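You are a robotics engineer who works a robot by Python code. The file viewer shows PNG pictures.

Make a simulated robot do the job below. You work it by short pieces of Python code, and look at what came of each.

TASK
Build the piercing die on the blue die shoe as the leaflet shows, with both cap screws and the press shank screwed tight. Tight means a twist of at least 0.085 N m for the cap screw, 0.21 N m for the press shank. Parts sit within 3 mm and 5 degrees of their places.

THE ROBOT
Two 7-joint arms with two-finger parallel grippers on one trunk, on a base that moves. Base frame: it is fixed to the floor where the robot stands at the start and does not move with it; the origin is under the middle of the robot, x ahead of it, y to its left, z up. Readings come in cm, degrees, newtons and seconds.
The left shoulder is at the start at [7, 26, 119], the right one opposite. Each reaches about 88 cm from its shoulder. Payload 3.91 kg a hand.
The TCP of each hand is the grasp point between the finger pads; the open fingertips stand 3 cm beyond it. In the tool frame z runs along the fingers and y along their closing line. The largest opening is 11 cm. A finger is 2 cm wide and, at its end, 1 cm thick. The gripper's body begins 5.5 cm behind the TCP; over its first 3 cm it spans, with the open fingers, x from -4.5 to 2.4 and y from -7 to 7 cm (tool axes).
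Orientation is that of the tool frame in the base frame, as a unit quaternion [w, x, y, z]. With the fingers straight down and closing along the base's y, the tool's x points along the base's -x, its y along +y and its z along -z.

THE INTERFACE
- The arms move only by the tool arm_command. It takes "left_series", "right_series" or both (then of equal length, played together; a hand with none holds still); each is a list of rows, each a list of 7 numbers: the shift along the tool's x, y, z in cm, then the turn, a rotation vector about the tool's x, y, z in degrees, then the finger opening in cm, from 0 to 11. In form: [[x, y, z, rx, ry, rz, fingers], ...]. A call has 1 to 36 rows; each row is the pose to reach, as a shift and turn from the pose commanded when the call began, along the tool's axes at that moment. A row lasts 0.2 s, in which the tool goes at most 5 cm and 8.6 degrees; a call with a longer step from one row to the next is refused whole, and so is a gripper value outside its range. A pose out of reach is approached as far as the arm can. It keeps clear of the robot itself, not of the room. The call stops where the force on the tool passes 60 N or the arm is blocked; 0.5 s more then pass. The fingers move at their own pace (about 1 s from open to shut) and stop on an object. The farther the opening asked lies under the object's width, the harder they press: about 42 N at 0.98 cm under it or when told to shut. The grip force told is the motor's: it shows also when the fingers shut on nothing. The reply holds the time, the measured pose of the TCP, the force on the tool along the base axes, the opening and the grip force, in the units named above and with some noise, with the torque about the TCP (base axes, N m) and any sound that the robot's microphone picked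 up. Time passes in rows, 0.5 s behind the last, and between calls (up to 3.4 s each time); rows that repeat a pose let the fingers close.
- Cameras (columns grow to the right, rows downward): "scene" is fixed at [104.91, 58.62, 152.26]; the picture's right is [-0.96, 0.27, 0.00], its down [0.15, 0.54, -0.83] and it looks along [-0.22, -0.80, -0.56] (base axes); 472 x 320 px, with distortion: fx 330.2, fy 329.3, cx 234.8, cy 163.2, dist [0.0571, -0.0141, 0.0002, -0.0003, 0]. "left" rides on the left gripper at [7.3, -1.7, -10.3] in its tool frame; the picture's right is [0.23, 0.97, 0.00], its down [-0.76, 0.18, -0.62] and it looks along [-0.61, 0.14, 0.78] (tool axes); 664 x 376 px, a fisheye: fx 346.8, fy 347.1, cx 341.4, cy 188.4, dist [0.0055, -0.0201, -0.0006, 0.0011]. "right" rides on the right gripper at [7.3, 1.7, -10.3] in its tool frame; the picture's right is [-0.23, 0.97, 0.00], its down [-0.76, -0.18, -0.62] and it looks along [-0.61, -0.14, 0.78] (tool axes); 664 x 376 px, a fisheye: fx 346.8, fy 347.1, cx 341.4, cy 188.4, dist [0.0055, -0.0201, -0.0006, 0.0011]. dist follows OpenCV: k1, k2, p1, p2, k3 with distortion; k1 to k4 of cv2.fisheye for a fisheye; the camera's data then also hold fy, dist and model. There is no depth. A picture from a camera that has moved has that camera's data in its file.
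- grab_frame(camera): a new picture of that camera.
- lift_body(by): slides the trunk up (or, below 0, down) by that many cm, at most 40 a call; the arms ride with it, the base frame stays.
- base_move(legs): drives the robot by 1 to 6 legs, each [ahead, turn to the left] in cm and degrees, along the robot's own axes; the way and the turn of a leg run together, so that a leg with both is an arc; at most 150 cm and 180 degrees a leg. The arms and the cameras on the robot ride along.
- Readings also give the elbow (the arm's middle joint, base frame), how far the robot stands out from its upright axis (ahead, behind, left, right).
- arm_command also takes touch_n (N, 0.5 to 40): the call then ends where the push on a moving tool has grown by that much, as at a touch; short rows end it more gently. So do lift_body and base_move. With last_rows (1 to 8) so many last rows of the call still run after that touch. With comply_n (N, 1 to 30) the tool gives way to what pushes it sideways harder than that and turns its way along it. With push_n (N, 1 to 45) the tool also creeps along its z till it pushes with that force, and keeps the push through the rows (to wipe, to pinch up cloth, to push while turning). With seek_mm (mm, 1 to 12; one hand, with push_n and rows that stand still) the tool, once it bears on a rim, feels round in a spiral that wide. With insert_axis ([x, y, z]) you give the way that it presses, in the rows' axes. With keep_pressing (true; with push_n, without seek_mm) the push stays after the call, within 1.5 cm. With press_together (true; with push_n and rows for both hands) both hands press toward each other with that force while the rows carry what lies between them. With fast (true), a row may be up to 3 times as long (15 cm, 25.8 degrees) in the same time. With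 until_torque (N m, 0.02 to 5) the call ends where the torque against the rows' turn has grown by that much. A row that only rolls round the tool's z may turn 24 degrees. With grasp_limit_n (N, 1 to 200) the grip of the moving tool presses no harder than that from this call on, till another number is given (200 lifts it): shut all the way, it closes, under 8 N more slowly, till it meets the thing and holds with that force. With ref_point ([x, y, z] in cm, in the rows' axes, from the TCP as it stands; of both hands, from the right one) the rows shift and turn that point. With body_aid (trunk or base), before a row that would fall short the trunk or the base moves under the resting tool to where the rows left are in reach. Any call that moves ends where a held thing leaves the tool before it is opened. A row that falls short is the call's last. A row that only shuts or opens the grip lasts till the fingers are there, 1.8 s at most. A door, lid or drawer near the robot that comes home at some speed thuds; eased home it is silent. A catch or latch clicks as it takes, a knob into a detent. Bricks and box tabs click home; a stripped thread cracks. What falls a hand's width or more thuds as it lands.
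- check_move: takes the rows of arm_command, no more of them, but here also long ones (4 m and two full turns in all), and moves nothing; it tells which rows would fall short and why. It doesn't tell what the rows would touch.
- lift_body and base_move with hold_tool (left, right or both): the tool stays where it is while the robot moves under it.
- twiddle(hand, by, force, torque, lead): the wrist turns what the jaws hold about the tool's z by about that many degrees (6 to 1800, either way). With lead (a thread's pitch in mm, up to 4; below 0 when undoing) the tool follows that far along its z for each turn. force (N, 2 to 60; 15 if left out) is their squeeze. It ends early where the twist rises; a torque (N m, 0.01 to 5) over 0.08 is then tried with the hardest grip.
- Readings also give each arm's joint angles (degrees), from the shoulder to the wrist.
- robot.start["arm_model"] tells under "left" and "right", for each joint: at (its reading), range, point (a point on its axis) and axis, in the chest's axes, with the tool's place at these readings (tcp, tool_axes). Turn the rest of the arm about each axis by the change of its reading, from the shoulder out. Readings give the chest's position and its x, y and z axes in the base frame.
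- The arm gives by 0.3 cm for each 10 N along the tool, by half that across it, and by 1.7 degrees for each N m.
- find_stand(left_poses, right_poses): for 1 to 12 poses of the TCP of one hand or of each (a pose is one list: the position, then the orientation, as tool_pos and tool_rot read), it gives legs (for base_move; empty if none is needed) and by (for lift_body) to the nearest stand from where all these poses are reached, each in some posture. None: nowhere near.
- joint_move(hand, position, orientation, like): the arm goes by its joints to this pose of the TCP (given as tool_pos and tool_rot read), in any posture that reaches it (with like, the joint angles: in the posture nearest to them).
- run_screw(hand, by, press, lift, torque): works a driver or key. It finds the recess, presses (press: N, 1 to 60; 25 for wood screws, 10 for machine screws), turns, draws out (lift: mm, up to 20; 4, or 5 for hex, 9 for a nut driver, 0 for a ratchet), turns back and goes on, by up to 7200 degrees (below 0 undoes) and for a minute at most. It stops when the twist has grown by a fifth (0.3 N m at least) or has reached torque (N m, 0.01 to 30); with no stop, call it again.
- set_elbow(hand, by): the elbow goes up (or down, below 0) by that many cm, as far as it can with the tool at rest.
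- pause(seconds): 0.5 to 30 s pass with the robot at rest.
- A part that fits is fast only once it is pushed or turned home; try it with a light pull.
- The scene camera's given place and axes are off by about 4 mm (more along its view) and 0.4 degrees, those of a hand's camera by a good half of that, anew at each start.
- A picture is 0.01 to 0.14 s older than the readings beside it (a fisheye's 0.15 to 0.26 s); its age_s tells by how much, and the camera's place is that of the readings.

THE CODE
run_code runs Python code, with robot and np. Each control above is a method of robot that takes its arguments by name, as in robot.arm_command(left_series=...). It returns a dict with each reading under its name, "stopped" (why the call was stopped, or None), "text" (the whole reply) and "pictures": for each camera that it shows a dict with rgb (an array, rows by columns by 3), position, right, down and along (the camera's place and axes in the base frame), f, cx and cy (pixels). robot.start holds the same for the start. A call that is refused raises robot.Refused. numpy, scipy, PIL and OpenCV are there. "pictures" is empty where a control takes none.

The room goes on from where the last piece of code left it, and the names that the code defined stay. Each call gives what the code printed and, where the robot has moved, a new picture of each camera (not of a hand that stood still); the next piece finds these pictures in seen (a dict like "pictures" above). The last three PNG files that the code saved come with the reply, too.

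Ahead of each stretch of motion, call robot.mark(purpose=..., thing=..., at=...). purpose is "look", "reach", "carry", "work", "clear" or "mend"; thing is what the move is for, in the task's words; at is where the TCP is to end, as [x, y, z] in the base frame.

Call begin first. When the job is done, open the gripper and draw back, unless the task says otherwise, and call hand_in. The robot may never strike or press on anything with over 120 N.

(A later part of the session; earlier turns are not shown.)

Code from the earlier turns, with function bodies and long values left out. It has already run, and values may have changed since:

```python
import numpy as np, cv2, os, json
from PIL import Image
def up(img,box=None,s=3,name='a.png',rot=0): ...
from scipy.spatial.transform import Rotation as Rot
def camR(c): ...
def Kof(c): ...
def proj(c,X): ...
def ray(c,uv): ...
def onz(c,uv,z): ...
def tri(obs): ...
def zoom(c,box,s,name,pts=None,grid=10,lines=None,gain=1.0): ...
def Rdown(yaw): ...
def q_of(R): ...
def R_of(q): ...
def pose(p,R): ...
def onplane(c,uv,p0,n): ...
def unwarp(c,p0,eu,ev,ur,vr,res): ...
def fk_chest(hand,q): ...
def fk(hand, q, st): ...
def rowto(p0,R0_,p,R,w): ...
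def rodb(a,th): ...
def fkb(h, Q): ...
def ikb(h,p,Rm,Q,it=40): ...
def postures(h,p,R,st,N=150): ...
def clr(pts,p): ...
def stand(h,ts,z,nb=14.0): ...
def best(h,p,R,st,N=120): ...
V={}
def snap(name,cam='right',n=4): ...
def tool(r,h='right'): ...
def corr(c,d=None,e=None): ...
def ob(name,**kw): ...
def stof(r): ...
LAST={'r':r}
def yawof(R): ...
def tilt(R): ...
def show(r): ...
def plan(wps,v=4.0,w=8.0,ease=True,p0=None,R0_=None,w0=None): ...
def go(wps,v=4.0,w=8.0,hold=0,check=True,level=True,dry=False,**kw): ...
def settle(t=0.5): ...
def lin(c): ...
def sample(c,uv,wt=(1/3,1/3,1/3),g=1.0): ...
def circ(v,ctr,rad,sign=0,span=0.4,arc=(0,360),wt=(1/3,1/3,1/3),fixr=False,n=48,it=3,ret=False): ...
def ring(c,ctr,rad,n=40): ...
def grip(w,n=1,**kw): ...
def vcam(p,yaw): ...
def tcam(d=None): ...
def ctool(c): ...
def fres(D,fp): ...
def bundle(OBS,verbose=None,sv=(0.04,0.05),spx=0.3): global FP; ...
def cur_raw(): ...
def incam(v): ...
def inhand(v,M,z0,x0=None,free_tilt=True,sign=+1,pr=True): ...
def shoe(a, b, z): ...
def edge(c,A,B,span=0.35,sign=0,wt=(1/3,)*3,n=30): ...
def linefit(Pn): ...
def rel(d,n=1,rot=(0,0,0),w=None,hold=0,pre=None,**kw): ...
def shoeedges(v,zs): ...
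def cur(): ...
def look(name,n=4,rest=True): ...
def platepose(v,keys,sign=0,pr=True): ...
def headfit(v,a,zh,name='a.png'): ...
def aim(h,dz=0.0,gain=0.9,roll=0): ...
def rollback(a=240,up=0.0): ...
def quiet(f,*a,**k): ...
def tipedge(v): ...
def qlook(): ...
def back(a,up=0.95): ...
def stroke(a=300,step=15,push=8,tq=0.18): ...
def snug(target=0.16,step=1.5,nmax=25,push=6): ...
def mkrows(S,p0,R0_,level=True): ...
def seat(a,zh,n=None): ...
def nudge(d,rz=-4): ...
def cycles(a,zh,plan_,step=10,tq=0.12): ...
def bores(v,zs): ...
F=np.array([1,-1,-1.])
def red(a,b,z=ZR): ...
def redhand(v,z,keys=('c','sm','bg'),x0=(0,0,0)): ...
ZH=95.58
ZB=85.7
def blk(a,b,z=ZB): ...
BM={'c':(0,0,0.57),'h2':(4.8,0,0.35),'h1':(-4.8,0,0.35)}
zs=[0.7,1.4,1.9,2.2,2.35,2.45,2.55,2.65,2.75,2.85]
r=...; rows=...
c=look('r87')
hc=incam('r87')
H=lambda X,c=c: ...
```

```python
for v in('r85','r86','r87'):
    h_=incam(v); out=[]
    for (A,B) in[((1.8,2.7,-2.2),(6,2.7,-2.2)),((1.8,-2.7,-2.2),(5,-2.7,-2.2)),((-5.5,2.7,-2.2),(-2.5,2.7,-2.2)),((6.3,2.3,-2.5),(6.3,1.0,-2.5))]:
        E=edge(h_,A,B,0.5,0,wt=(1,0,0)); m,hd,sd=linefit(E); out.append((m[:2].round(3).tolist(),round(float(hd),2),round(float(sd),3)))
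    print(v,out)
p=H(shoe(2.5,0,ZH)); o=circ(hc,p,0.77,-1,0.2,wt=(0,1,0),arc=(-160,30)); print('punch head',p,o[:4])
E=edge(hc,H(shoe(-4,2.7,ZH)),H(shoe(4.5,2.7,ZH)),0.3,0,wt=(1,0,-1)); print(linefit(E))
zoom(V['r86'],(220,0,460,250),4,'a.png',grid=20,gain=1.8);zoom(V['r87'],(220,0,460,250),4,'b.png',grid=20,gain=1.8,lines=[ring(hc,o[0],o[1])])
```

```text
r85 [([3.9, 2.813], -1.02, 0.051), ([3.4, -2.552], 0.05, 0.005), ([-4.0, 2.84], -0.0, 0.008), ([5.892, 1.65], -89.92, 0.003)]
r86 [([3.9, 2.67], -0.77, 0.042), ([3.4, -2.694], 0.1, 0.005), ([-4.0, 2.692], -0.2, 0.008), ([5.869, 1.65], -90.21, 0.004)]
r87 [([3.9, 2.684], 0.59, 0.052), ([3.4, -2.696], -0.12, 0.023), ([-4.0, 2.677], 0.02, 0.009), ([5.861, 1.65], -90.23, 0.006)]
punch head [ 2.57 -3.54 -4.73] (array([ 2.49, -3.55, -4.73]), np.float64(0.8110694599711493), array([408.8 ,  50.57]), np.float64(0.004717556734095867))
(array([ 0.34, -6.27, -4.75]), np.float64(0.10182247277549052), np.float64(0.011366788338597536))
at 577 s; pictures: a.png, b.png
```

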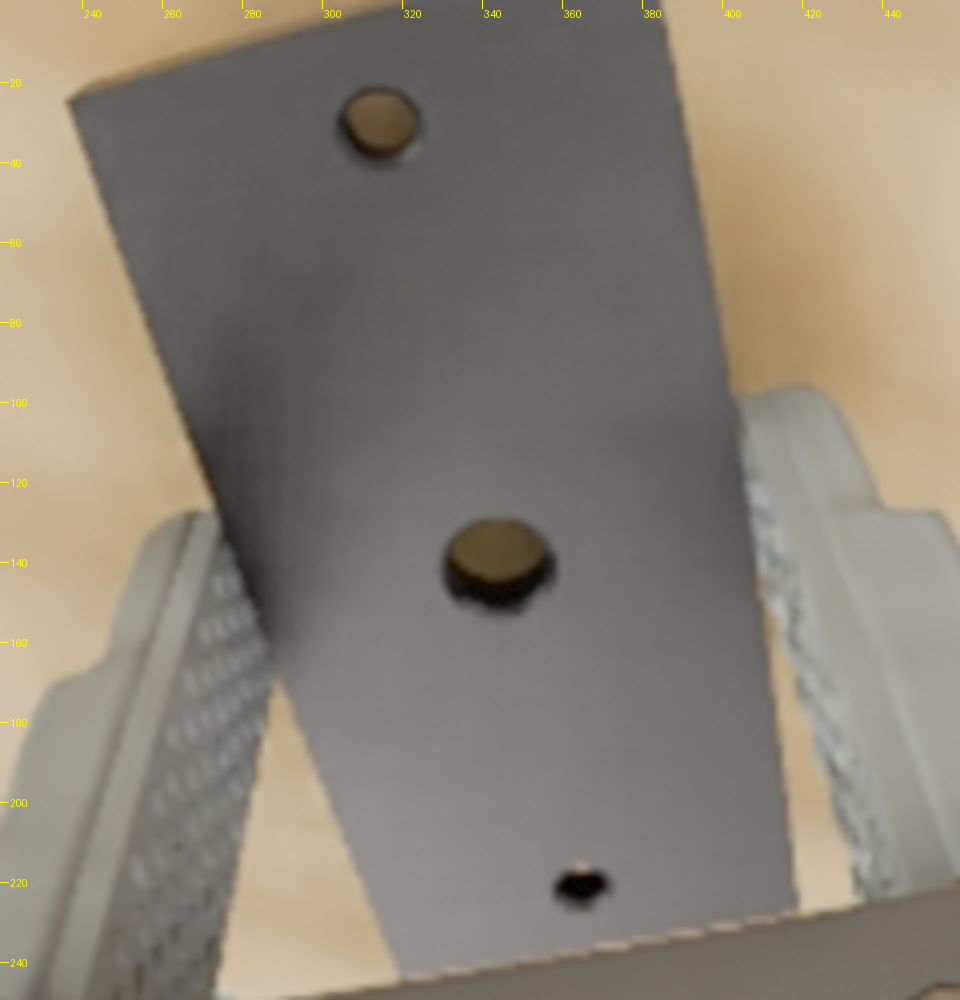

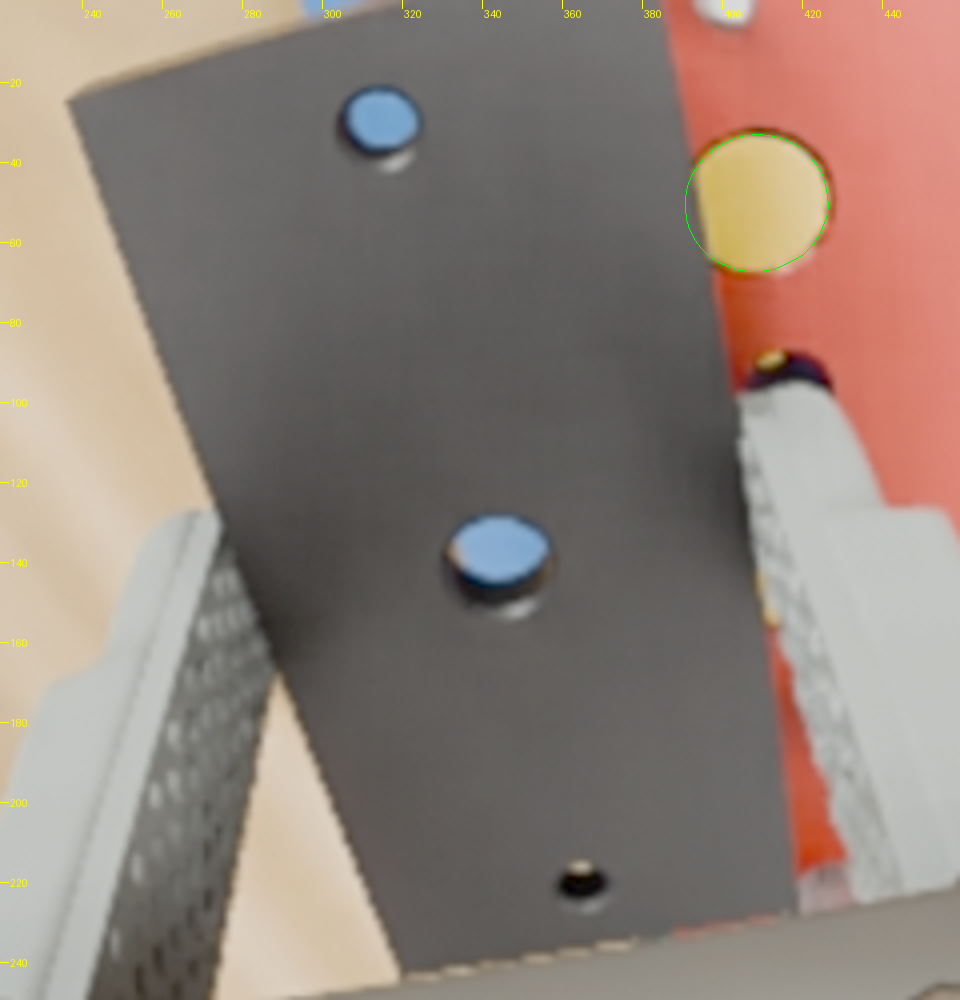

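```python
rows=[[0.05,1.1,0.1,0,0,0,0],[0.1,2.3,0.3,0,0,-0.05,0],[0.13,3.15,0.55,0,0,-0.1,0],[0.14,3.5,0.75,0,0,-0.1,0],[0.14,3.54,0.85,0,0,-0.1,0]]
r=robot.arm_command(right_series=rows,touch_n=5); LAST['r']=r; show(r)
c=look('r88'); hc=incam('r88')
zd=ZH+0.5-c['tp'][2]
zoom(c,(285,5,345,60),14,'a.png',grid=10,gain=1.3,lines=[ring(hc,[4.75,0,-2.23],0.37),ring(hc,[4.75,0,zd],0.25)])
zoom(c,(220,0,460,250),4,'b.png',grid=20,gain=1.5)
```

```text
t 579.1 stop None | p [ 94.07 -34.95  99.34] yaw -92.35 tilt [-0.08 -0.08] | w 5.37 g 42.2 F [0.4, 0.1, -3.7] M [0.0, 0.02, -0.02]
   q [75.7, 62.1, -103.6, 68.8, -63.3, 2.9, -127.7] elbow [77.78, -48.02, 136.13] chest [19.48, -22.46, 142.37]
   >> right joints allow a turn about the tool's z of: [310.0, -50.0]
r88 tool [ 94.1  -34.96  99.42] diff [ 0.08 -0.05  0.15] yaw -92.32 [-0.12 -0.16] F [0.4, 0.0, -5.0] M [0.02, -0.04, 0.01] w 5.37
at 580 s; pictures: scene, right, a.png, b.png
```

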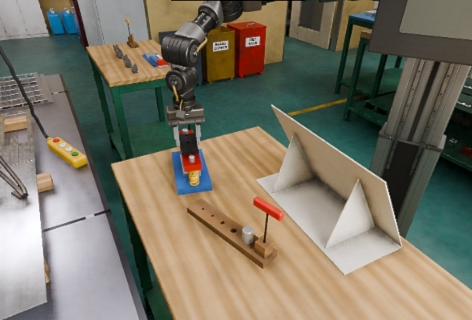

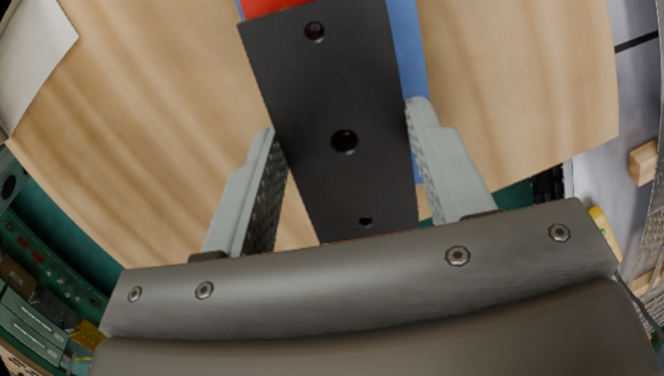

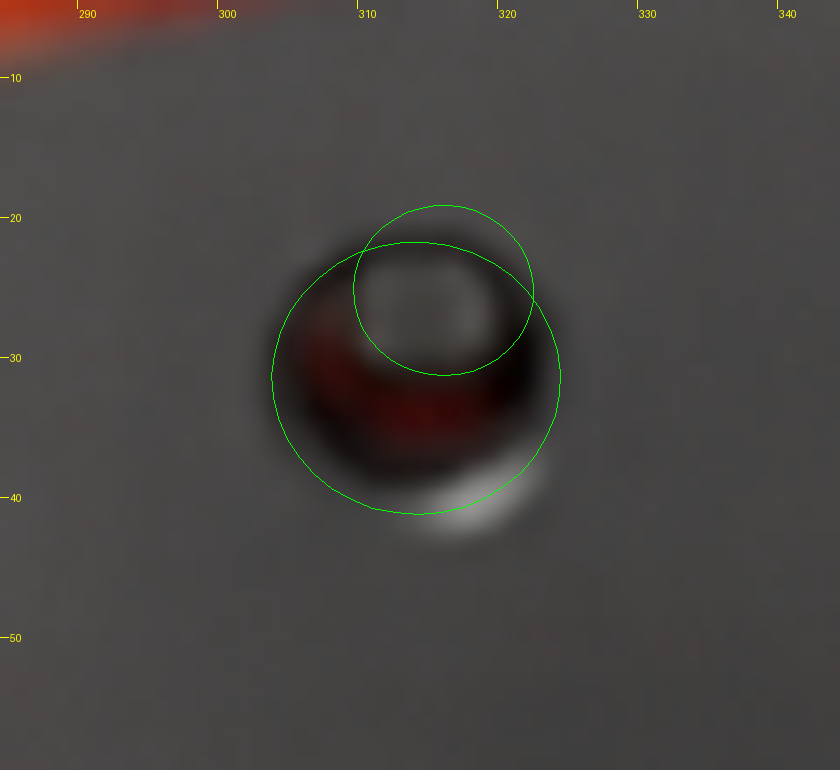

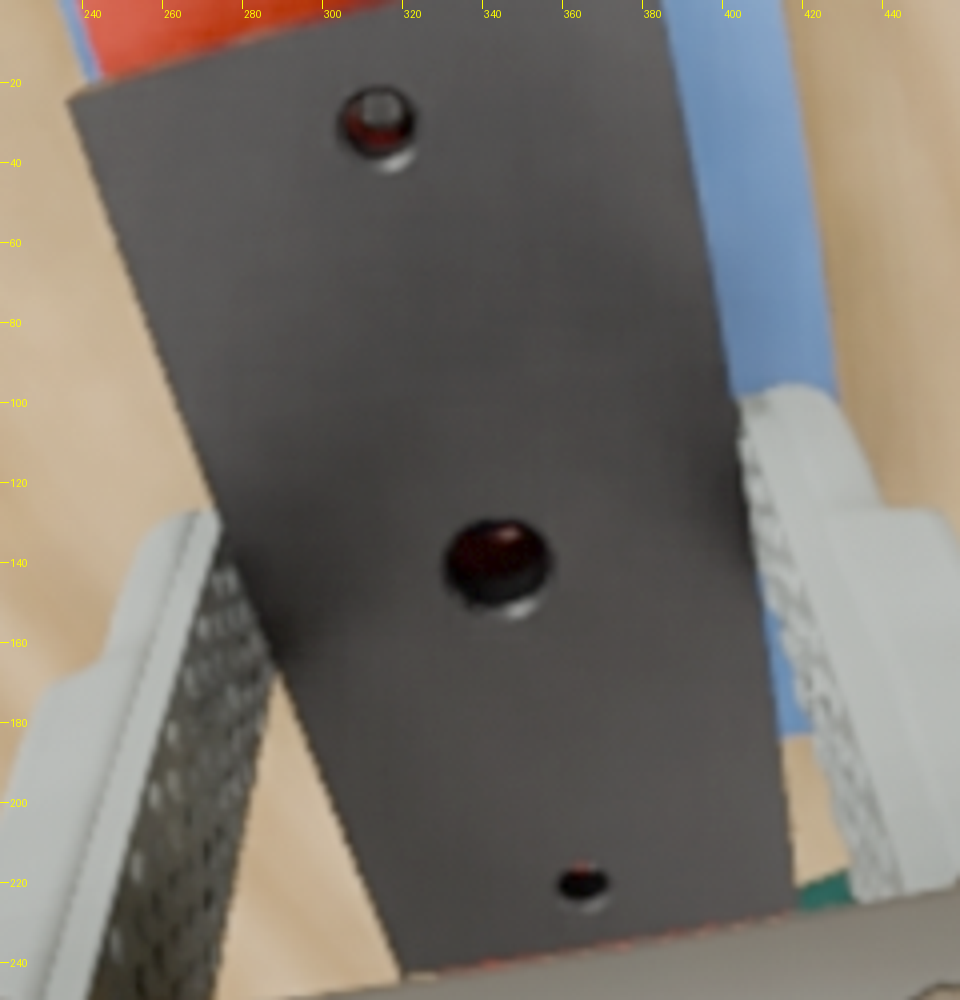

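```python
rows=[[-0.03,-0.05,0.1*i,0,0,0,0] for i in range(1,15)]
r=robot.arm_command(right_series=rows,touch_n=9); LAST['r']=r; show(r)
c=look('r89'); hc=incam('r89'); print(LAST['r']['right_mean force'])
zoom(c,(220,0,460,250),4,'b.png',grid=20,gain=1.5)
```

```text
t 582.6 stop stopped in row 13 (right hand): the force on the tool changed by as much as was asked; the commanded pose now lies on the row's line, as far along as the tool got | p [ 94.21 -34.98  98.59] yaw -92.27 tilt [0. 0.] | w 5.37 g 42.6 F [-0.2, -0.6, -2.4] M [0.04, 0.02, 0.02]
   q [74.6, 61.6, -103.6, 68.0, -62.1, 3.0, -128.0] elbow [77.54, -47.94, 136.0] chest [19.36, -22.45, 142.22]
   >> right joints allow a turn about the tool's z of: [310.0, -50.0]
   >> stopped in row 13 (right hand): the force on the tool changed by as much as was asked; the commanded pose now lies on the row's line, as far along as the tool got
r89 tool [ 94.2  -34.98  98.57] diff [-0.05 -0.   -0.03] yaw -92.32 [-0.03  0.05] F [0.2, -0.2, -1.6] M [0.06, 0.01, 0.04] w 5.37
[-1.03, -0.2, -1.97]
at 583 s; pictures: scene, right, b.png
```

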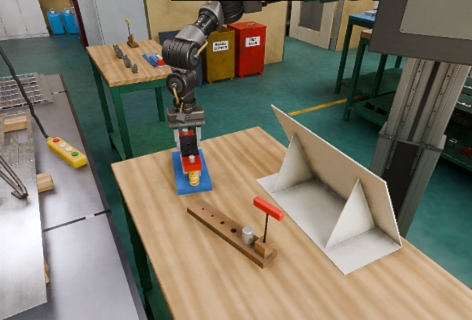

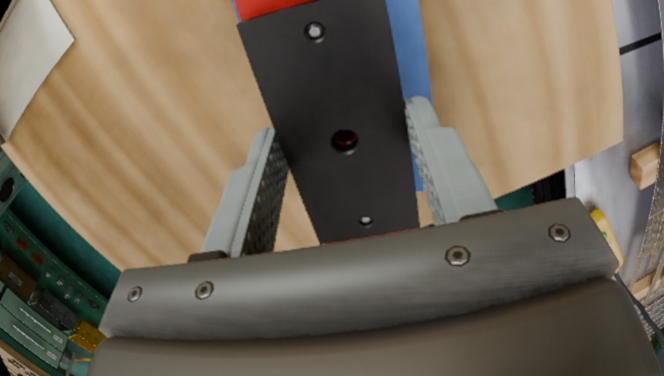

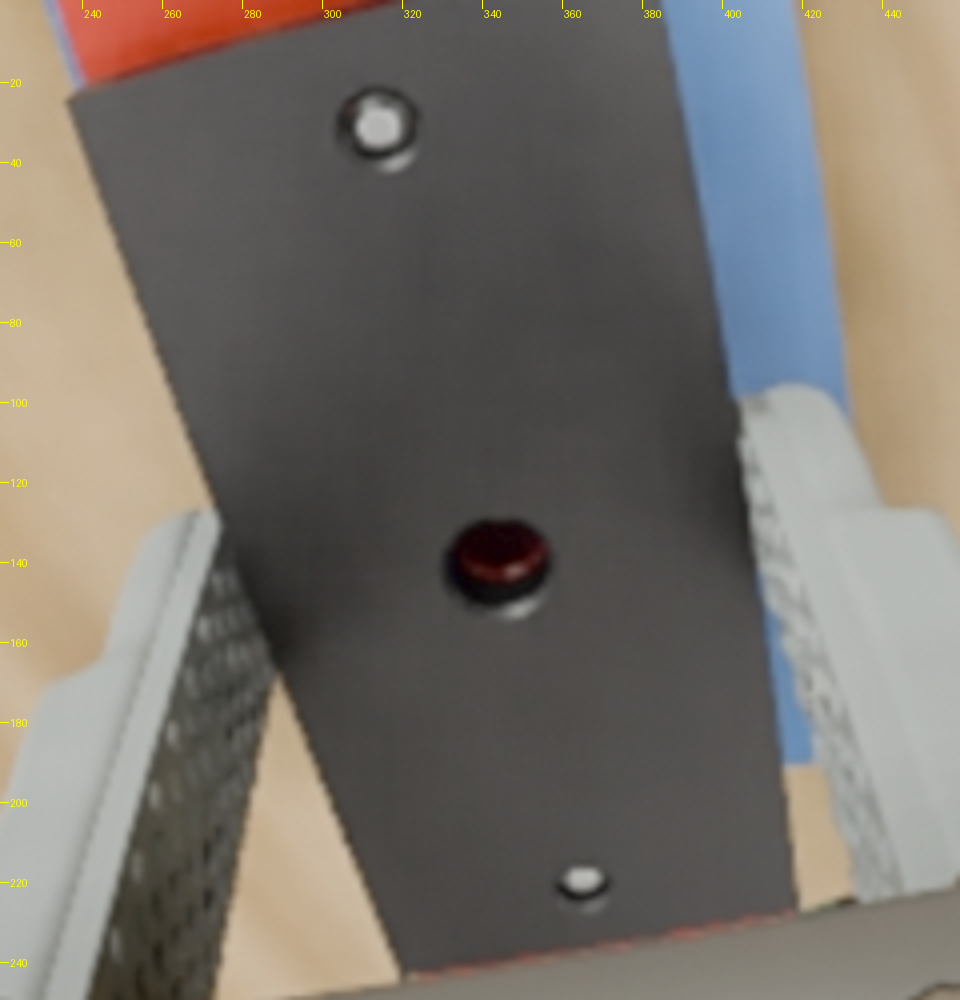

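```python
for v in('r78','r79','r80'):
    cc=corr(V[v]); o=circ(cc,[85.13,1.36,90.84],1.08,0,0.15); o2=circ(cc,[85.13,1.36,90.65],1.27,0,0.15,arc=(150,330)); print(v,o[0].round(2),round(o[1],2),o2[0].round(2),round(o2[1],2))
KC=np.array([82.2,6.0]); KY=121.
def keybox(KC,KY,hl=4.0,hw=0.9,z0=100.6,z1=102.4):
    u=np.array([np.cos(np.radians(KY)),np.sin(np.radians(KY)),0]); n=np.array([-u[1],u[0],0]); C=np.r_[KC,0]
    P={(i,j,k):C+i*hl*u+j*hw*n+np.array([0,0,(z0,z1)[k]]) for i in(-1,1) for j in(-1,1) for k in(0,1)}
    return [np.linspace(P[a],P[b],12) for a in P for b in P if a<b and sum(x!=y for x,y in zip(a,b))==1]
ims=[]
for v in('r78','r79','r80'):
    cc=corr(V[v]); ims.append(zoom(V[v],(0,0,330,376),1.6,None,grid=50,lines=[proj(cc,l) for l in keybox(KC,KY)]))
W_=Image.new('RGB',(sum(i.width for i in ims),ims[0].height)); x_=0
for i in ims: W_.paste(i,(x_,0)); x_+=i.width
W_.save('a.png')
s=robot.grab_frame(camera='scene')['pictures']['scene']; s=dict(s); s['cam']='scene'
for k in('model','fy','dist'):
    if k not in s: s[k]=V['s1'][k]
zoom(s,(230,185,300,260),10,'b.png',grid=20,lines=[proj(corr(s),l) for l in keybox(KC,KY)])
```

```text
r78 [85.14  1.36 90.84] 1.22 [85.18  1.54 90.65] 1.44
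r79 [85.14  1.41 90.84] 1.32 [85.2   1.42 90.65] 1.45
r80 [85.17  1.47 90.84] 1.32 [85.23  1.52 90.65] 1.47
at 583 s; pictures: a.png, b.png
```

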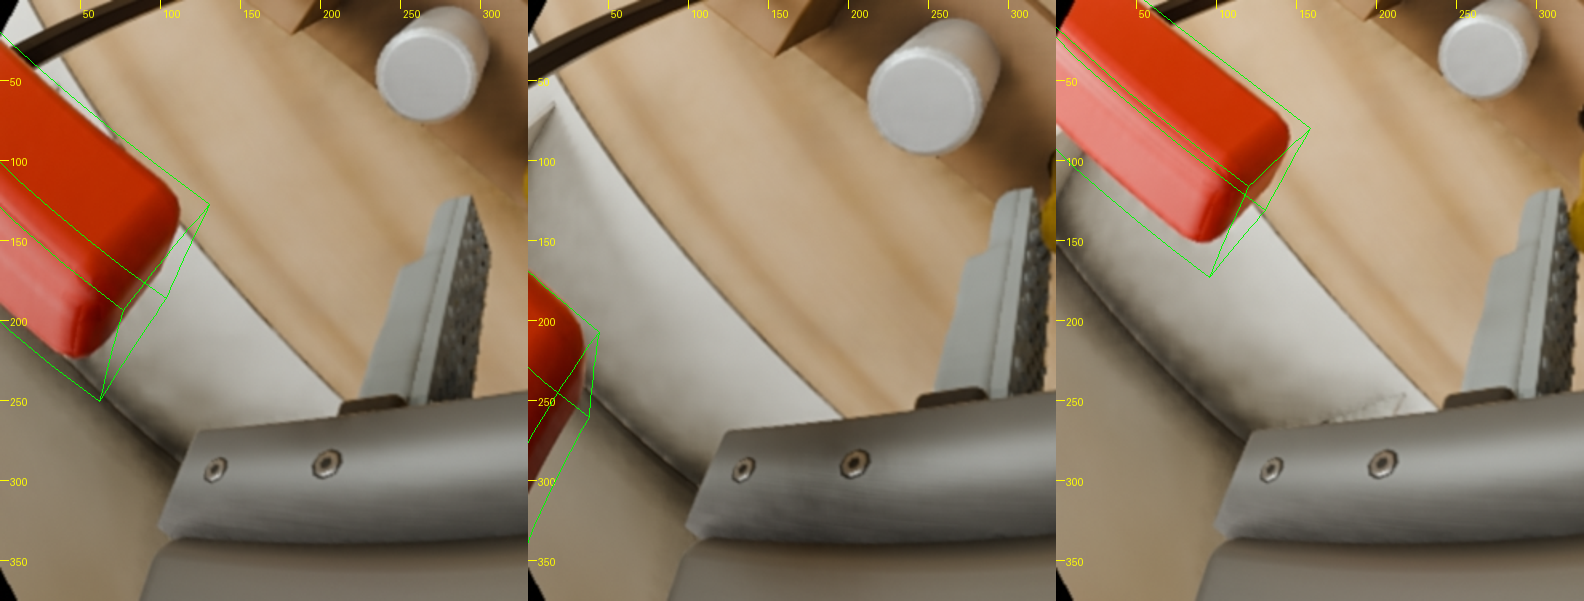

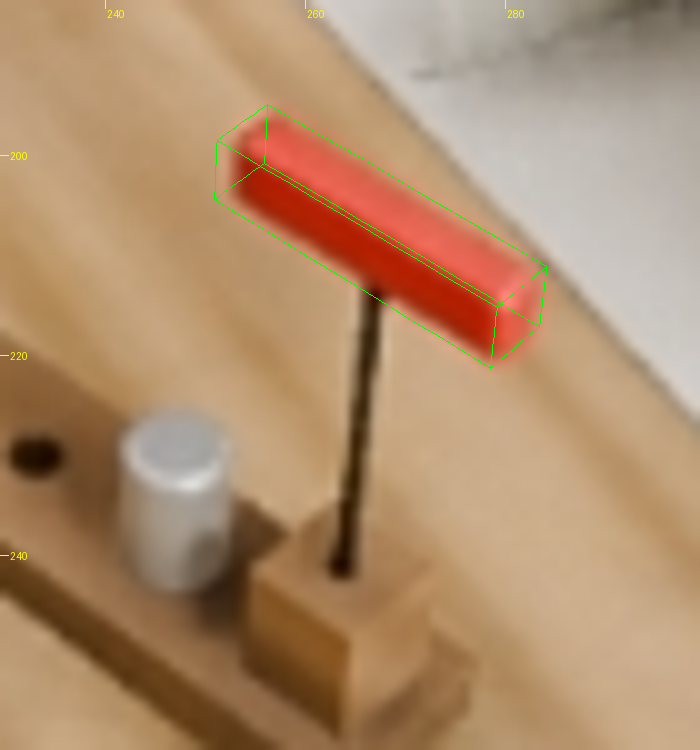

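```python
SK=np.array([85.16,1.41])
def Rtilt(yaw,th): return Rdown(yaw)*Rot.from_euler('y',th,degrees=True)
print(Rtilt(268,40).as_matrix().round(2))
u=np.array([np.cos(np.radians(KY)),np.sin(np.radians(KY)),0]); n=np.array([-u[1],u[0],0])
KP=np.array([np.r_[KC,0]+a*u+b*n+[0,0,z] for a in np.linspace(-3.9,3.9,27) for b in(-.85,0,.85) for z in(100.6,101.5,102.4)]+[[82.35,6.0,z] for z in np.linspace(90,101,12)])
def bdist(P,lo,hi): return np.linalg.norm(np.maximum(np.maximum(np.array(lo)-P,P-np.array(hi)),0),axis=1).min()
def keyclr(p,R):
    Q=R.inv().apply(KP-p)
    return round(bdist(Q,[-4.5,-7,-9],[2.4,7,-5.5]),1), round(bdist(Q,[-5.5,-7.5,-25],[4,7.5,-9]),1), round(np.linalg.norm(Q-[7.3,1.7,-10.3],axis=1).min(),1), round(bdist(Q,[2.4,-1,-13],[7.3,3,-8.5]),1)
st=stof(LAST['r'])
for yaw in(268,285,300):
  for th in(30,35,40,45):
    R=Rtilt(yaw,th); z=R.apply([0,0,1.]); p=np.r_[SK,89.4]-1.3*z
    b1=best('right',p,R,st); b2=best('right',shoe(0,0,100)-1.3*z,R,st)
    print(yaw,th,p.round(1),keyclr(p,R),keyclr(p+[0,0,2.5],R),None if b1 is None else (round(b1[0]),b1[1].round()),None if b2 is None else (round(b2[0]),b2[1].round()))
```

```text
[[ 0.03  1.    0.02]
 [ 0.77 -0.03  0.64]
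 [ 0.64  0.   -0.77]]
268 30 [85.1  0.8 90.5] (np.float64(3.8), np.float64(2.5), np.float64(2.4), np.float64(0.0)) (np.float64(2.6), np.float64(2.5), np.float64(3.9), np.float64(1.3)) (35, array([  66.,   31., -109.,   59.,  -24.,    5., -104.])) (20, array([  28.,   69.,  -35.,   67.,  -64.,   11., -150.]))
268 35 [85.1  0.7 90.5] (np.float64(4.6), np.float64(3.4), np.float64(3.1), np.float64(0.8)) (np.float64(3.2), np.float64(3.4), np.float64(4.4), np.float64(1.8)) (32, array([  67.,   32., -114.,   61.,  -14.,    7., -102.])) (21, array([  24.,   69.,  -29.,   65.,  -62.,   16., -153.]))
268 40 [85.1  0.6 90.4] (np.float64(5.4), np.float64(4.4), np.float64(4.1), np.float64(1.6)) (np.float64(3.8), np.float64(4.3), np.float64(5.1), np.float64(2.3)) (27, array([  65.,   34., -116.,   62.,   -7.,    8., -101.])) (22, array([  20.,   68.,  -25.,   62.,  -61.,   20., -156.]))
268 45 [85.1  0.5 90.3] (np.float64(6.1), np.float64(5.3), np.float64(5.0), np.float64(2.6)) (np.float64(4.4), np.float64(5.2), np.float64(5.8), np.float64(3.1)) (23, array([  63.,   35., -114.,   61.,   -1.,    9., -103.])) (23, array([  18.,   67.,  -24.,   60.,  -60.,   26., -159.]))
285 30 [85.3  0.8 90.5] (np.float64(4.3), np.float64(2.9), np.float64(2.0), np.float64(0.0)) (np.float64(3.0), np.float64(2.9), np.float64(3.7), np.float64(1.4)) (38, array([  66.,   27., -106.,   47.,  -31.,   20., -125.])) (22, array([  56.,   68.,  -76.,   56.,  -62.,   29., -165.]))
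285 35 [85.4  0.7 90.5] (np.float64(5.0), np.float64(3.9), np.float64(2.9), np.float64(1.0)) (np.float64(3.6), np.float64(3.9), np.float64(4.2), np.float64(1.9)) (35, array([  66.,   29., -112.,   49.,  -21.,   24., -120.])) (23, array([  55.,   67.,  -75.,   52.,  -61.,   35., -168.]))
285 40 [85.4  0.6 90.4] (np.float64(5.7), np.float64(4.8), np.float64(3.9), np.float64(2.0)) (np.float64(4.2), np.float64(4.8), np.float64(4.9), np.float64(2.6)) (32, array([  65.,   30., -115.,   49.,  -12.,   27., -117.])) (24, array([  56.,   66.,  -80.,   48.,  -59.,   44., -169.]))
285 45 [85.4  0.5 90.3] (np.float64(6.4), np.float64(5.8), np.float64(5.0), np.float64(3.0)) (np.float64(4.9), np.float64(5.7), np.float64(5.7), np.float64(3.4)) (27, array([  64.,   30., -119.,   47.,   -1.,   31., -111.])) (26, array([  56.,   64.,  -82.,   41.,  -58.,   53., -173.]))
300 30 [85.5  0.8 90.5] (np.float64(4.5), np.float64(3.2), np.float64(1.6), np.float64(0.1)) (np.float64(3.3), np.float64(3.3), np.float64(3.5), np.float64(1.5)) (30, array([  67.,   20., -116.,   32.,  -32.,   38., -136.])) (28, array([  75.,   62., -111.,   48.,  -56.,   46., -174.]))
300 35 [85.5  0.8 90.5] (np.float64(5.3), np.float64(4.2), np.float64(2.6), np.float64(1.2)) (np.float64(3.9), np.float64(4.2), np.float64(4.0), np.float64(2.1)) (29, array([  66.,   21., -118.,   31.,  -24.,   43., -133.])) (30, array([  74.,   60., -115.,   43.,  -52.,   56., -175.]))
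300 40 [85.6  0.7 90.4] (np.float64(6.0), np.float64(5.2), np.float64(3.6), np.float64(2.3)) (np.float64(4.5), np.float64(5.1), np.float64(4.7), np.float64(2.8)) (27, array([  64.,   21., -120.,   29.,  -15.,   49., -128.])) (30, array([  71.,   56., -117.,   33.,  -52.,   68., -178.]))
300 45 [85.6  0.6 90.3] (np.float64(6.6), np.float64(6.1), np.float64(4.7), np.float64(3.3)) (np.float64(5.1), np.float64(6.0), np.float64(5.5), np.float64(3.7)) (21, array([  61.,   21., -124.,   23.,   -0.,   55., -117.])) (26, array([  68.,   55., -121.,   29.,  -43.,   78., -172.]))
at 583 s; pictures: none, as the robot has not moved
```

```python
def goR(wps,v=3.0,w=7.0,hold=0,dry=False,**kw):
    """wps: (pos,yaw,lean,width); start is taken from the present pose"""
    p0,R0=cur(); zx=R0.apply([0,0,1.]); yv=R0.apply([0,1.,0]); y0=np.degrees(np.arctan2(yv[1],yv[0]))-90
    th0=np.degrees(np.arcsin(np.clip(R0.apply([1.,0,0])[2],-1,1)))
    K=[np.r_[p0,y0,th0,LAST['wcmd'] if LAST['wcmd']>0 or wps[0][3]==0 else LAST['r']['right_width']]]
    for p,y,th,wd in wps: K.append(np.r_[p,K[-1][3]+(y-K[-1][3]+180)%360-180,th,wd])
    K=np.array(K); D=np.diff(K,axis=0)
    seg=np.maximum(np.linalg.norm(D[:,:3],axis=1)/v,np.linalg.norm(D[:,3:5],axis=1)/w).clip(0.3)
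    T=np.r_[0,np.cumsum(seg)]; N=int(np.ceil(T[-1]))+(1 if T[-1]>2 else 0); vv=np.ones(N)
    if T[-1]>2: vv[0]=vv[-1]=0.5
    ts=np.cumsum(vv)/vv.sum(); S=np.stack([np.interp(ts*T[-1],T,K[:,j]) for j in range(6)],1)
    rows=[rowto(p0,R0,s[:3],Rtilt(s[3],s[4]),s[5]) for s in S]; rows+=[rows[-1]]*hold
    kc=np.min([keyclr(s[:3],Rtilt(s[3],s[4])) for s in S],axis=0)
    t=robot.check_move(right_series=rows[:36])['text']
    if dry or 'every row' not in t: print('CHECK',len(rows),t,kc); return None
    r=robot.arm_command(right_series=rows,**kw); LAST['r']=r; LAST['wcmd']=rows[-1][6]; show(r); return r
cc=corr(V['r61'])
for uv in[(85,106.5),(55,77),(53.5,135.5),(20.5,103.5),(42.5,166)]:
    print(uv,[ (lambda P:(round(float((P[:2]-SK)@u[:2]),2),round(float((P[:2]-SK)@n[:2]),2)))(onz(cc,np.array(uv,float),z)) for z in(86.9,90.63)])
YW,TH=275,42
Rg=Rtilt(YW,TH); zg=Rg.apply([0,0,1.]); PG=np.r_[SK,89.15]-1.8*zg; print(PG,keyclr(PG,Rg),keyclr(PG+[0,0,2.5],Rg))
for sy in(-1,1):
    for sx in(-1,1):
        P=PG+Rg.apply([sx,sy*3.1,3.0]); print(sx,sy,round((P[:2]-SK)@u[:2],2),round((P[:2]-SK)@n[:2],2),round(P[2],2))
PD=shoe(0.1,0,100)-1.8*zg
WP=[([94.2,-35,101.6],268,0,6.6),([92.5,-28,103.5],270,10,5.5),([86.5,-10,99],YW,TH,4.2),(PG-4.0*zg,YW,TH,4.2)]
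goR(WP,dry=True)
goR(WP+[(PG,YW,TH,4.2),(PG+[0,0,3],YW,TH,4.2),([88,-12,105],YW,TH,4.2),(PD+[0,0,4],YW,TH,4.2),(PD,YW,TH,4.2)],v=5,w=12,dry=True)
```

```text
(85, 106.5) [(3.74, -1.51), (2.57, -5.28)]
(55, 77) [(6.9, -1.57), (5.02, -5.32)]
(53.5, 135.5) [(5.16, 2.99), (3.67, -1.78)]
(20.5, 103.5) [(9.18, 3.05), (6.8, -1.74)]
(42.5, 166) [(5.19, 7.05), (3.7, 1.37)]
[85.26  0.21 90.49] (np.float64(6.0), np.float64(5.3), np.float64(4.8), np.float64(2.5)) (np.float64(4.5), np.float64(5.2), np.float64(5.7), np.float64(3.1))
-1 -1 1.41 2.76 87.59
1 -1 2.75 2.11 88.93
-1 1 -1.31 -2.81 87.59
1 1 0.03 -3.46 88.93
CHECK 15 every row is in reach [6.9 7.9 8.  5.6]
CHECK 20 every row is in reach [4.4 5.2 5.8 3.2]
at 583 s; pictures: scene
```

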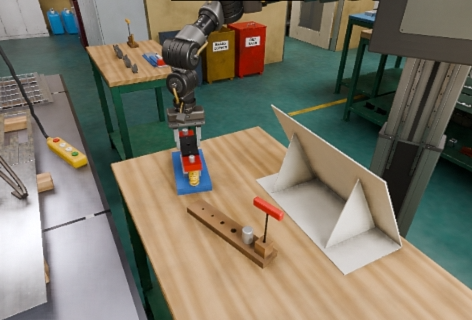

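```python
robot.mark(purpose='clear',thing='black backing plate',at=[94.2,-35,101.6])
grip(6.6)
robot.mark(purpose='reach',thing='press shank',at=list(map(float,PG)))
goR(WP,v=3.0,w=6)
c=look('r90'); cc=corr(c)
o=circ(cc,[*SK,90.84],1.25,0,0.12); o2=circ(cc,[*SK,90.65],1.45,0,0.15,wt=(-1,0,1)); print(o[:4],o2[:4])
zoom(c,(250,20,430,200),5,'a.png',grid=20,lines=[ring(cc,o[0],o[1]),ring(cc,o2[0],o2[1])])
s=robot.grab_frame(camera='scene')['pictures']['scene']; zoom(s,(160,110,300,270),6,'b.png',grid=20)
```

```text
t 583.9 stop None | p [ 94.16 -34.95  98.56] yaw -92.27 tilt [-0.08  0.08] | w 6.58 g 0.1 F [-0.3, 0.0, 0.0] M [0.0, -0.01, 0.02]
   q [74.5, 61.6, -103.6, 68.1, -62.0, 3.0, -127.9] elbow [77.54, -47.94, 136.0] chest [19.37, -22.43, 142.22]
   >> right joints allow a turn about the tool's z of: [310.0, -50.0]
t 587.3 stop None | p [85.72 -2.39 93.52] yaw -85.08 tilt [-3.56 37.97] | w 4.18 g 0.0 F [0.0, 0.4, 0.2] M [0.0, 0.0, -0.02]
   q [58.2, 41.6, -91.4, 65.6, -24.3, 11.4, -122.4] elbow [76.27, -37.15, 126.07] chest [19.25, -22.41, 142.28]
   >> right joints allow a turn about the tool's z of: [360.0, -80.0]
r90 tool [85.66 -2.46 93.4 ] diff [-0.16 -0.21 -0.19] yaw -85.15 [-3.53 37.98] F [-1.0, 0.2, -0.5] M [0.02, 0.0, 0.01] w 4.18
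(array([85.17,  1.51, 90.84]), np.float64(1.2812342837908424), array([334.51,  91.82]), np.float64(0.014094574907525748)) (array([85.18,  1.45, 90.65]), np.float64(1.4048563240544614), array([335.47,  94.17]), np.float64(0.006091848907715603))
at 588 s; pictures: scene, right, a.png, b.png
```

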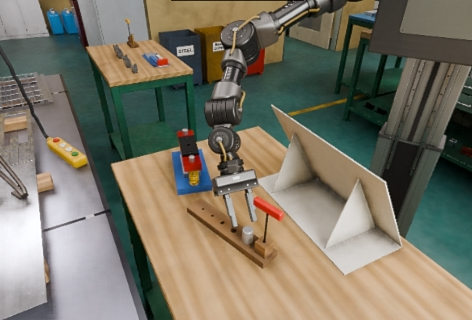

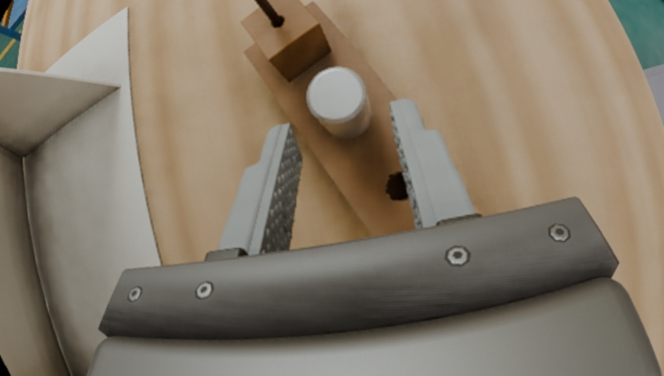

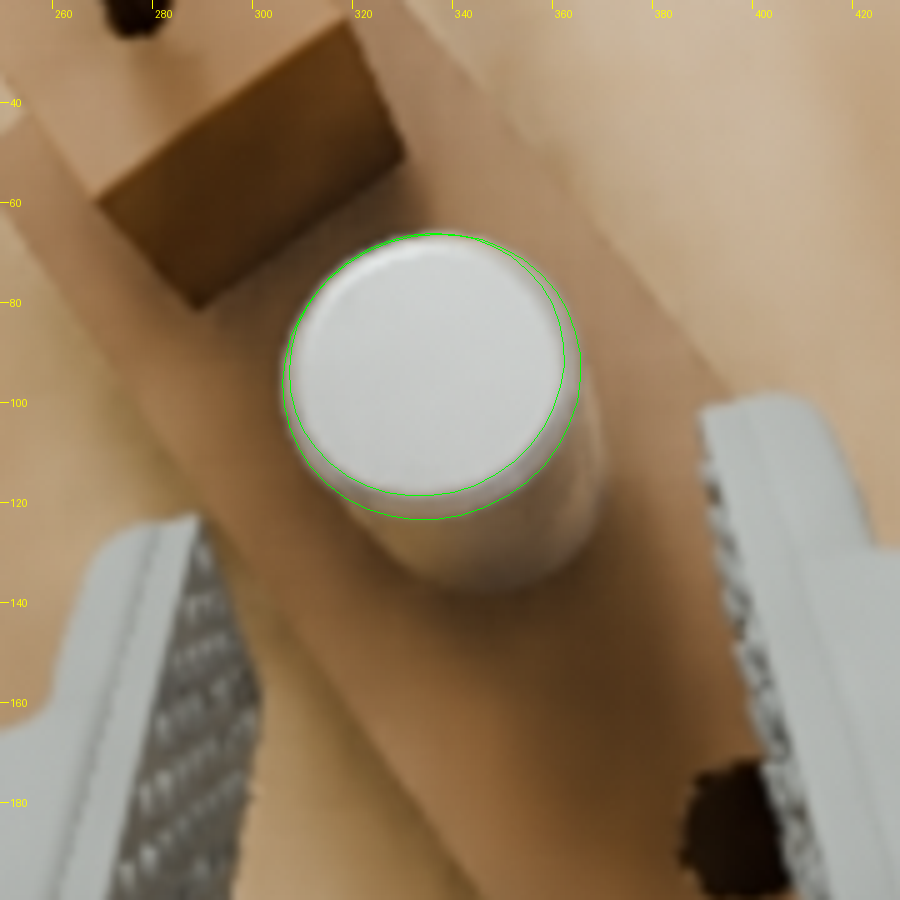

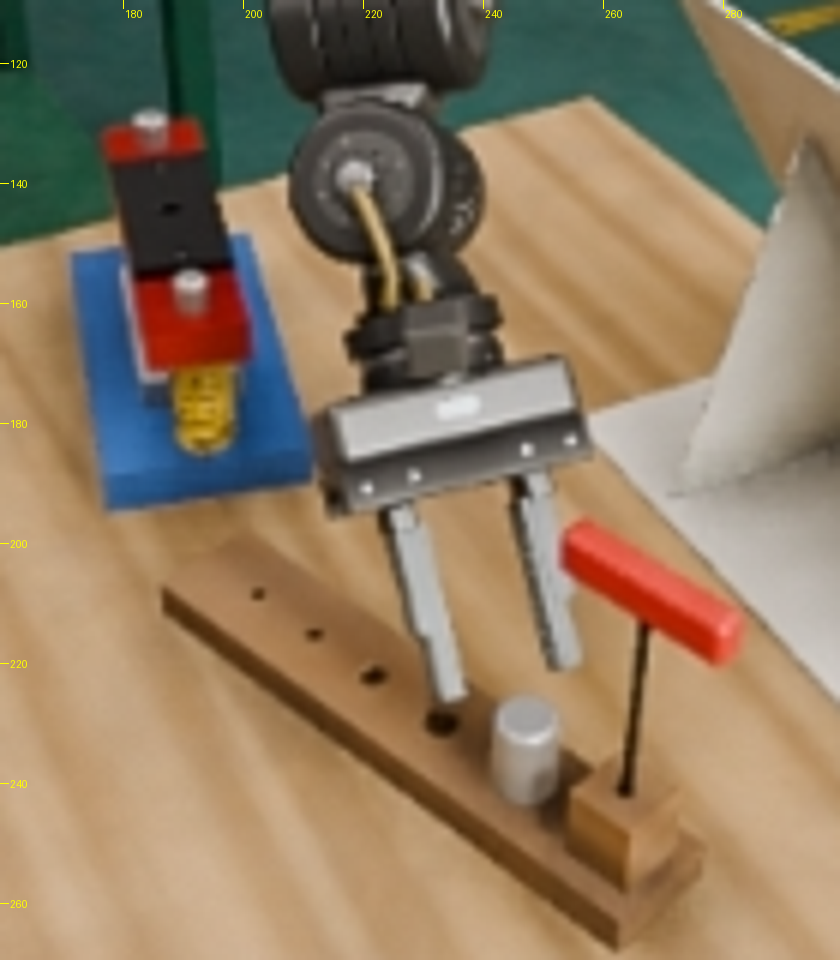

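```python
c=V['r90']; R=c['tR']; tgt=np.array([85.17,1.48,89.15])-1.8*R.apply([0,0,1.]); d=R.inv().apply(tgt-c['tp']); print(d, 'closing axis tilt',np.degrees(R.apply([0,1.,0])[2]))
rows=[[d[0]*min(1,f*2),d[1]*min(1,f*2),d[2]*f,0,0,0,4.2] for f in(0.2,0.45,0.7,0.9,1.0)]
r=robot.arm_command(right_series=rows,touch_n=4); LAST['r']=r; LAST['wcmd']=4.2; show(r)
if not r['stopped']:
    grip(0,grasp_limit_n=200)
c=look('r91'); cc=corr(c); print(LAST['r']['right_mean force'])
o=circ(cc,[*SK,90.84],1.27,0,0.12); print(o[:4])
zoom(c,(250,20,430,220),5,'a.png',grid=20,lines=[ring(cc,o[0],o[1])])
```

```text
[ 0.13 -0.13  4.01] closing axis tilt -0.23151816870267813
t 589.9 stop None | p [85.16  0.32 90.53] yaw -85.15 tilt [-3.46 38.01] | w 4.18 g 0.0 F [0.2, -0.2, 0.1] M [0.03, -0.01, 0.0]
   q [56.7, 34.9, -92.2, 56.3, -22.6, 13.7, -123.4] elbow [75.04, -33.31, 124.06] chest [19.25, -22.39, 142.28]
   >> right joints allow a turn about the tool's z of: [360.0, -80.0]
t 590.6 stop None | p [85.12  0.24 90.53] yaw -85.10 tilt [-3.39 38.12] | w 2.7 g 42.0 F [2.2, -0.5, 0.6] M [-0.01, -0.07, 0.0]
   q [56.6, 35.0, -92.1, 56.6, -22.4, 13.4, -123.5] elbow [74.72, -33.43, 124.19] chest [19.28, -22.43, 142.28]
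   >> right joints allow a turn about the tool's z of: [360.0, -80.0]
r91 tool [85.11  0.2  90.51] diff [-0.01 -0.08 -0.04] yaw -85.01 [-3.32 38.08] F [2.1, -0.8, 1.3] M [-0.02, -0.08, 0.0] w 2.69
[1.96, -0.59, 0.84]
(array([85.01,  1.44, 90.84]), np.float64(1.292662404127307), array([337.54, 137.39]), np.float64(0.01532809710888472))
at 591 s; pictures: scene, right, a.png
```

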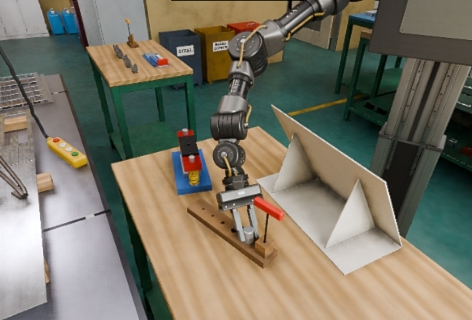

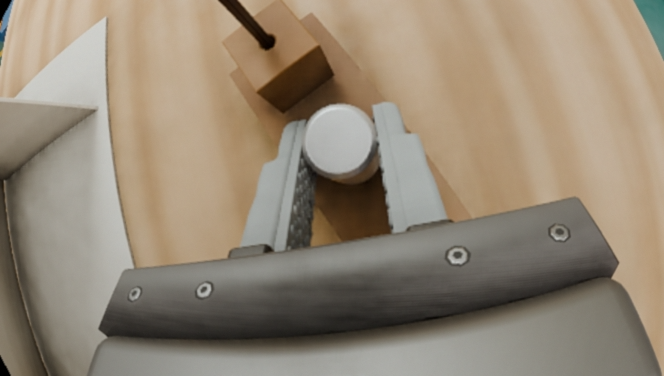

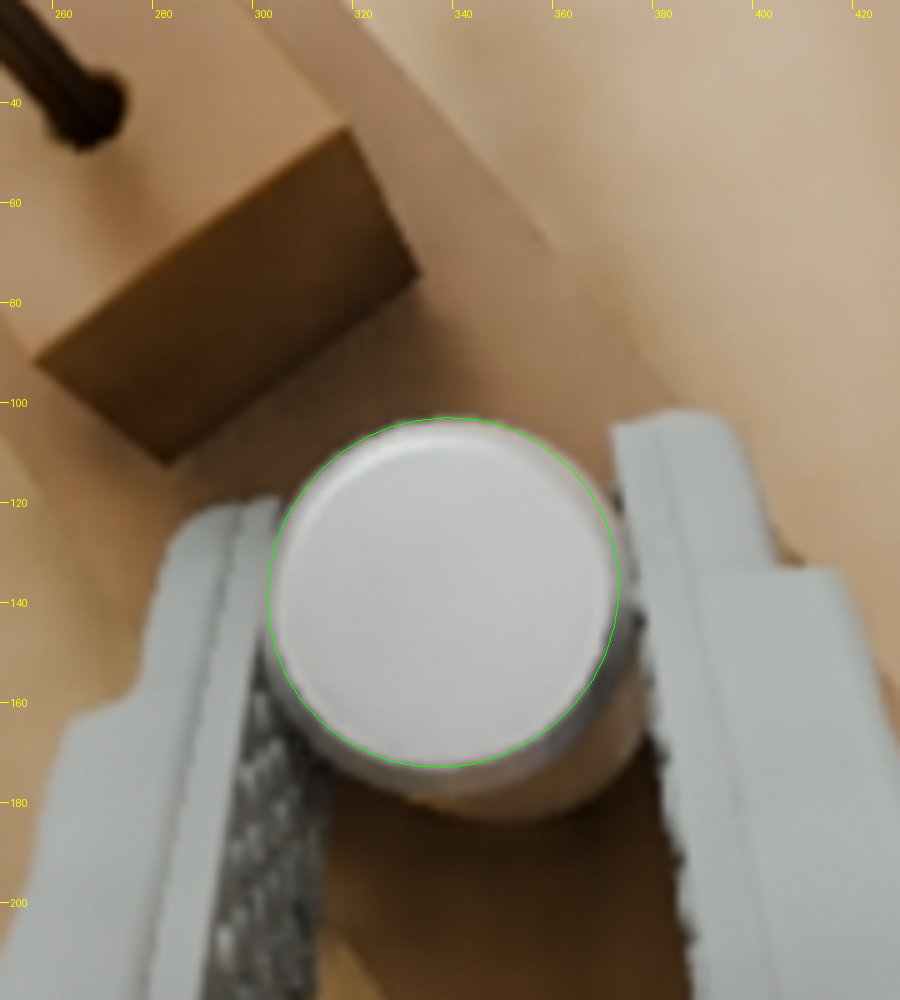

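```python
robot.mark(purpose='carry',thing='press shank',at=list(map(float,PD)))
R=V['r91']['tR']; up=R.inv().apply([0,0,1.]); side=R.inv().apply([0.06,0,0])
rows=[[*map(float,up*z+side),0,0,0,0] for z in(0.2,0.55,1.0,1.6,2.3,3.0)]
r=robot.arm_command(right_series=rows,touch_n=8); LAST['r']=r; show(r)
c=look('r92'); print(LAST['r']['right_mean force'])
s=snap('s92','scene',4); cs=corr(s); dz=c['tp'][2]-V['r91']['tp'][2]
zoom(s,(222,195,277,255),16,'b.png',grid=10,lines=[ring(cs,[85.1,1.45,z+dz],r_) for z,r_ in[(90.84,1.3),(86.9,1.38),(85.3,0.5)]])
zoom(c,(250,20,430,220),5,'a.png',grid=20)
```

```text
t 593.0 stop None | p [85.12  0.28 93.48] yaw -85.19 tilt [-3.53 37.95] | w 2.69 g 41.7 F [-0.3, -0.3, -0.9] M [-0.03, 0.02, 0.0]
   q [59.0, 38.0, -91.4, 63.0, -25.0, 10.6, -121.6] elbow [75.92, -34.43, 125.57] chest [19.28, -22.42, 142.28]
   >> right joints allow a turn about the tool's z of: [360.0, -80.0]
r92 tool [85.12  0.31 93.52] diff [0.02 0.   0.07] yaw -85.27 [-3.51 37.98] F [-0.3, 0.4, -2.1] M [-0.07, 0.03, -0.01] w 2.69
[0.2, 0.25, -1.79]
at 593 s; pictures: scene, right, b.png, a.png
```

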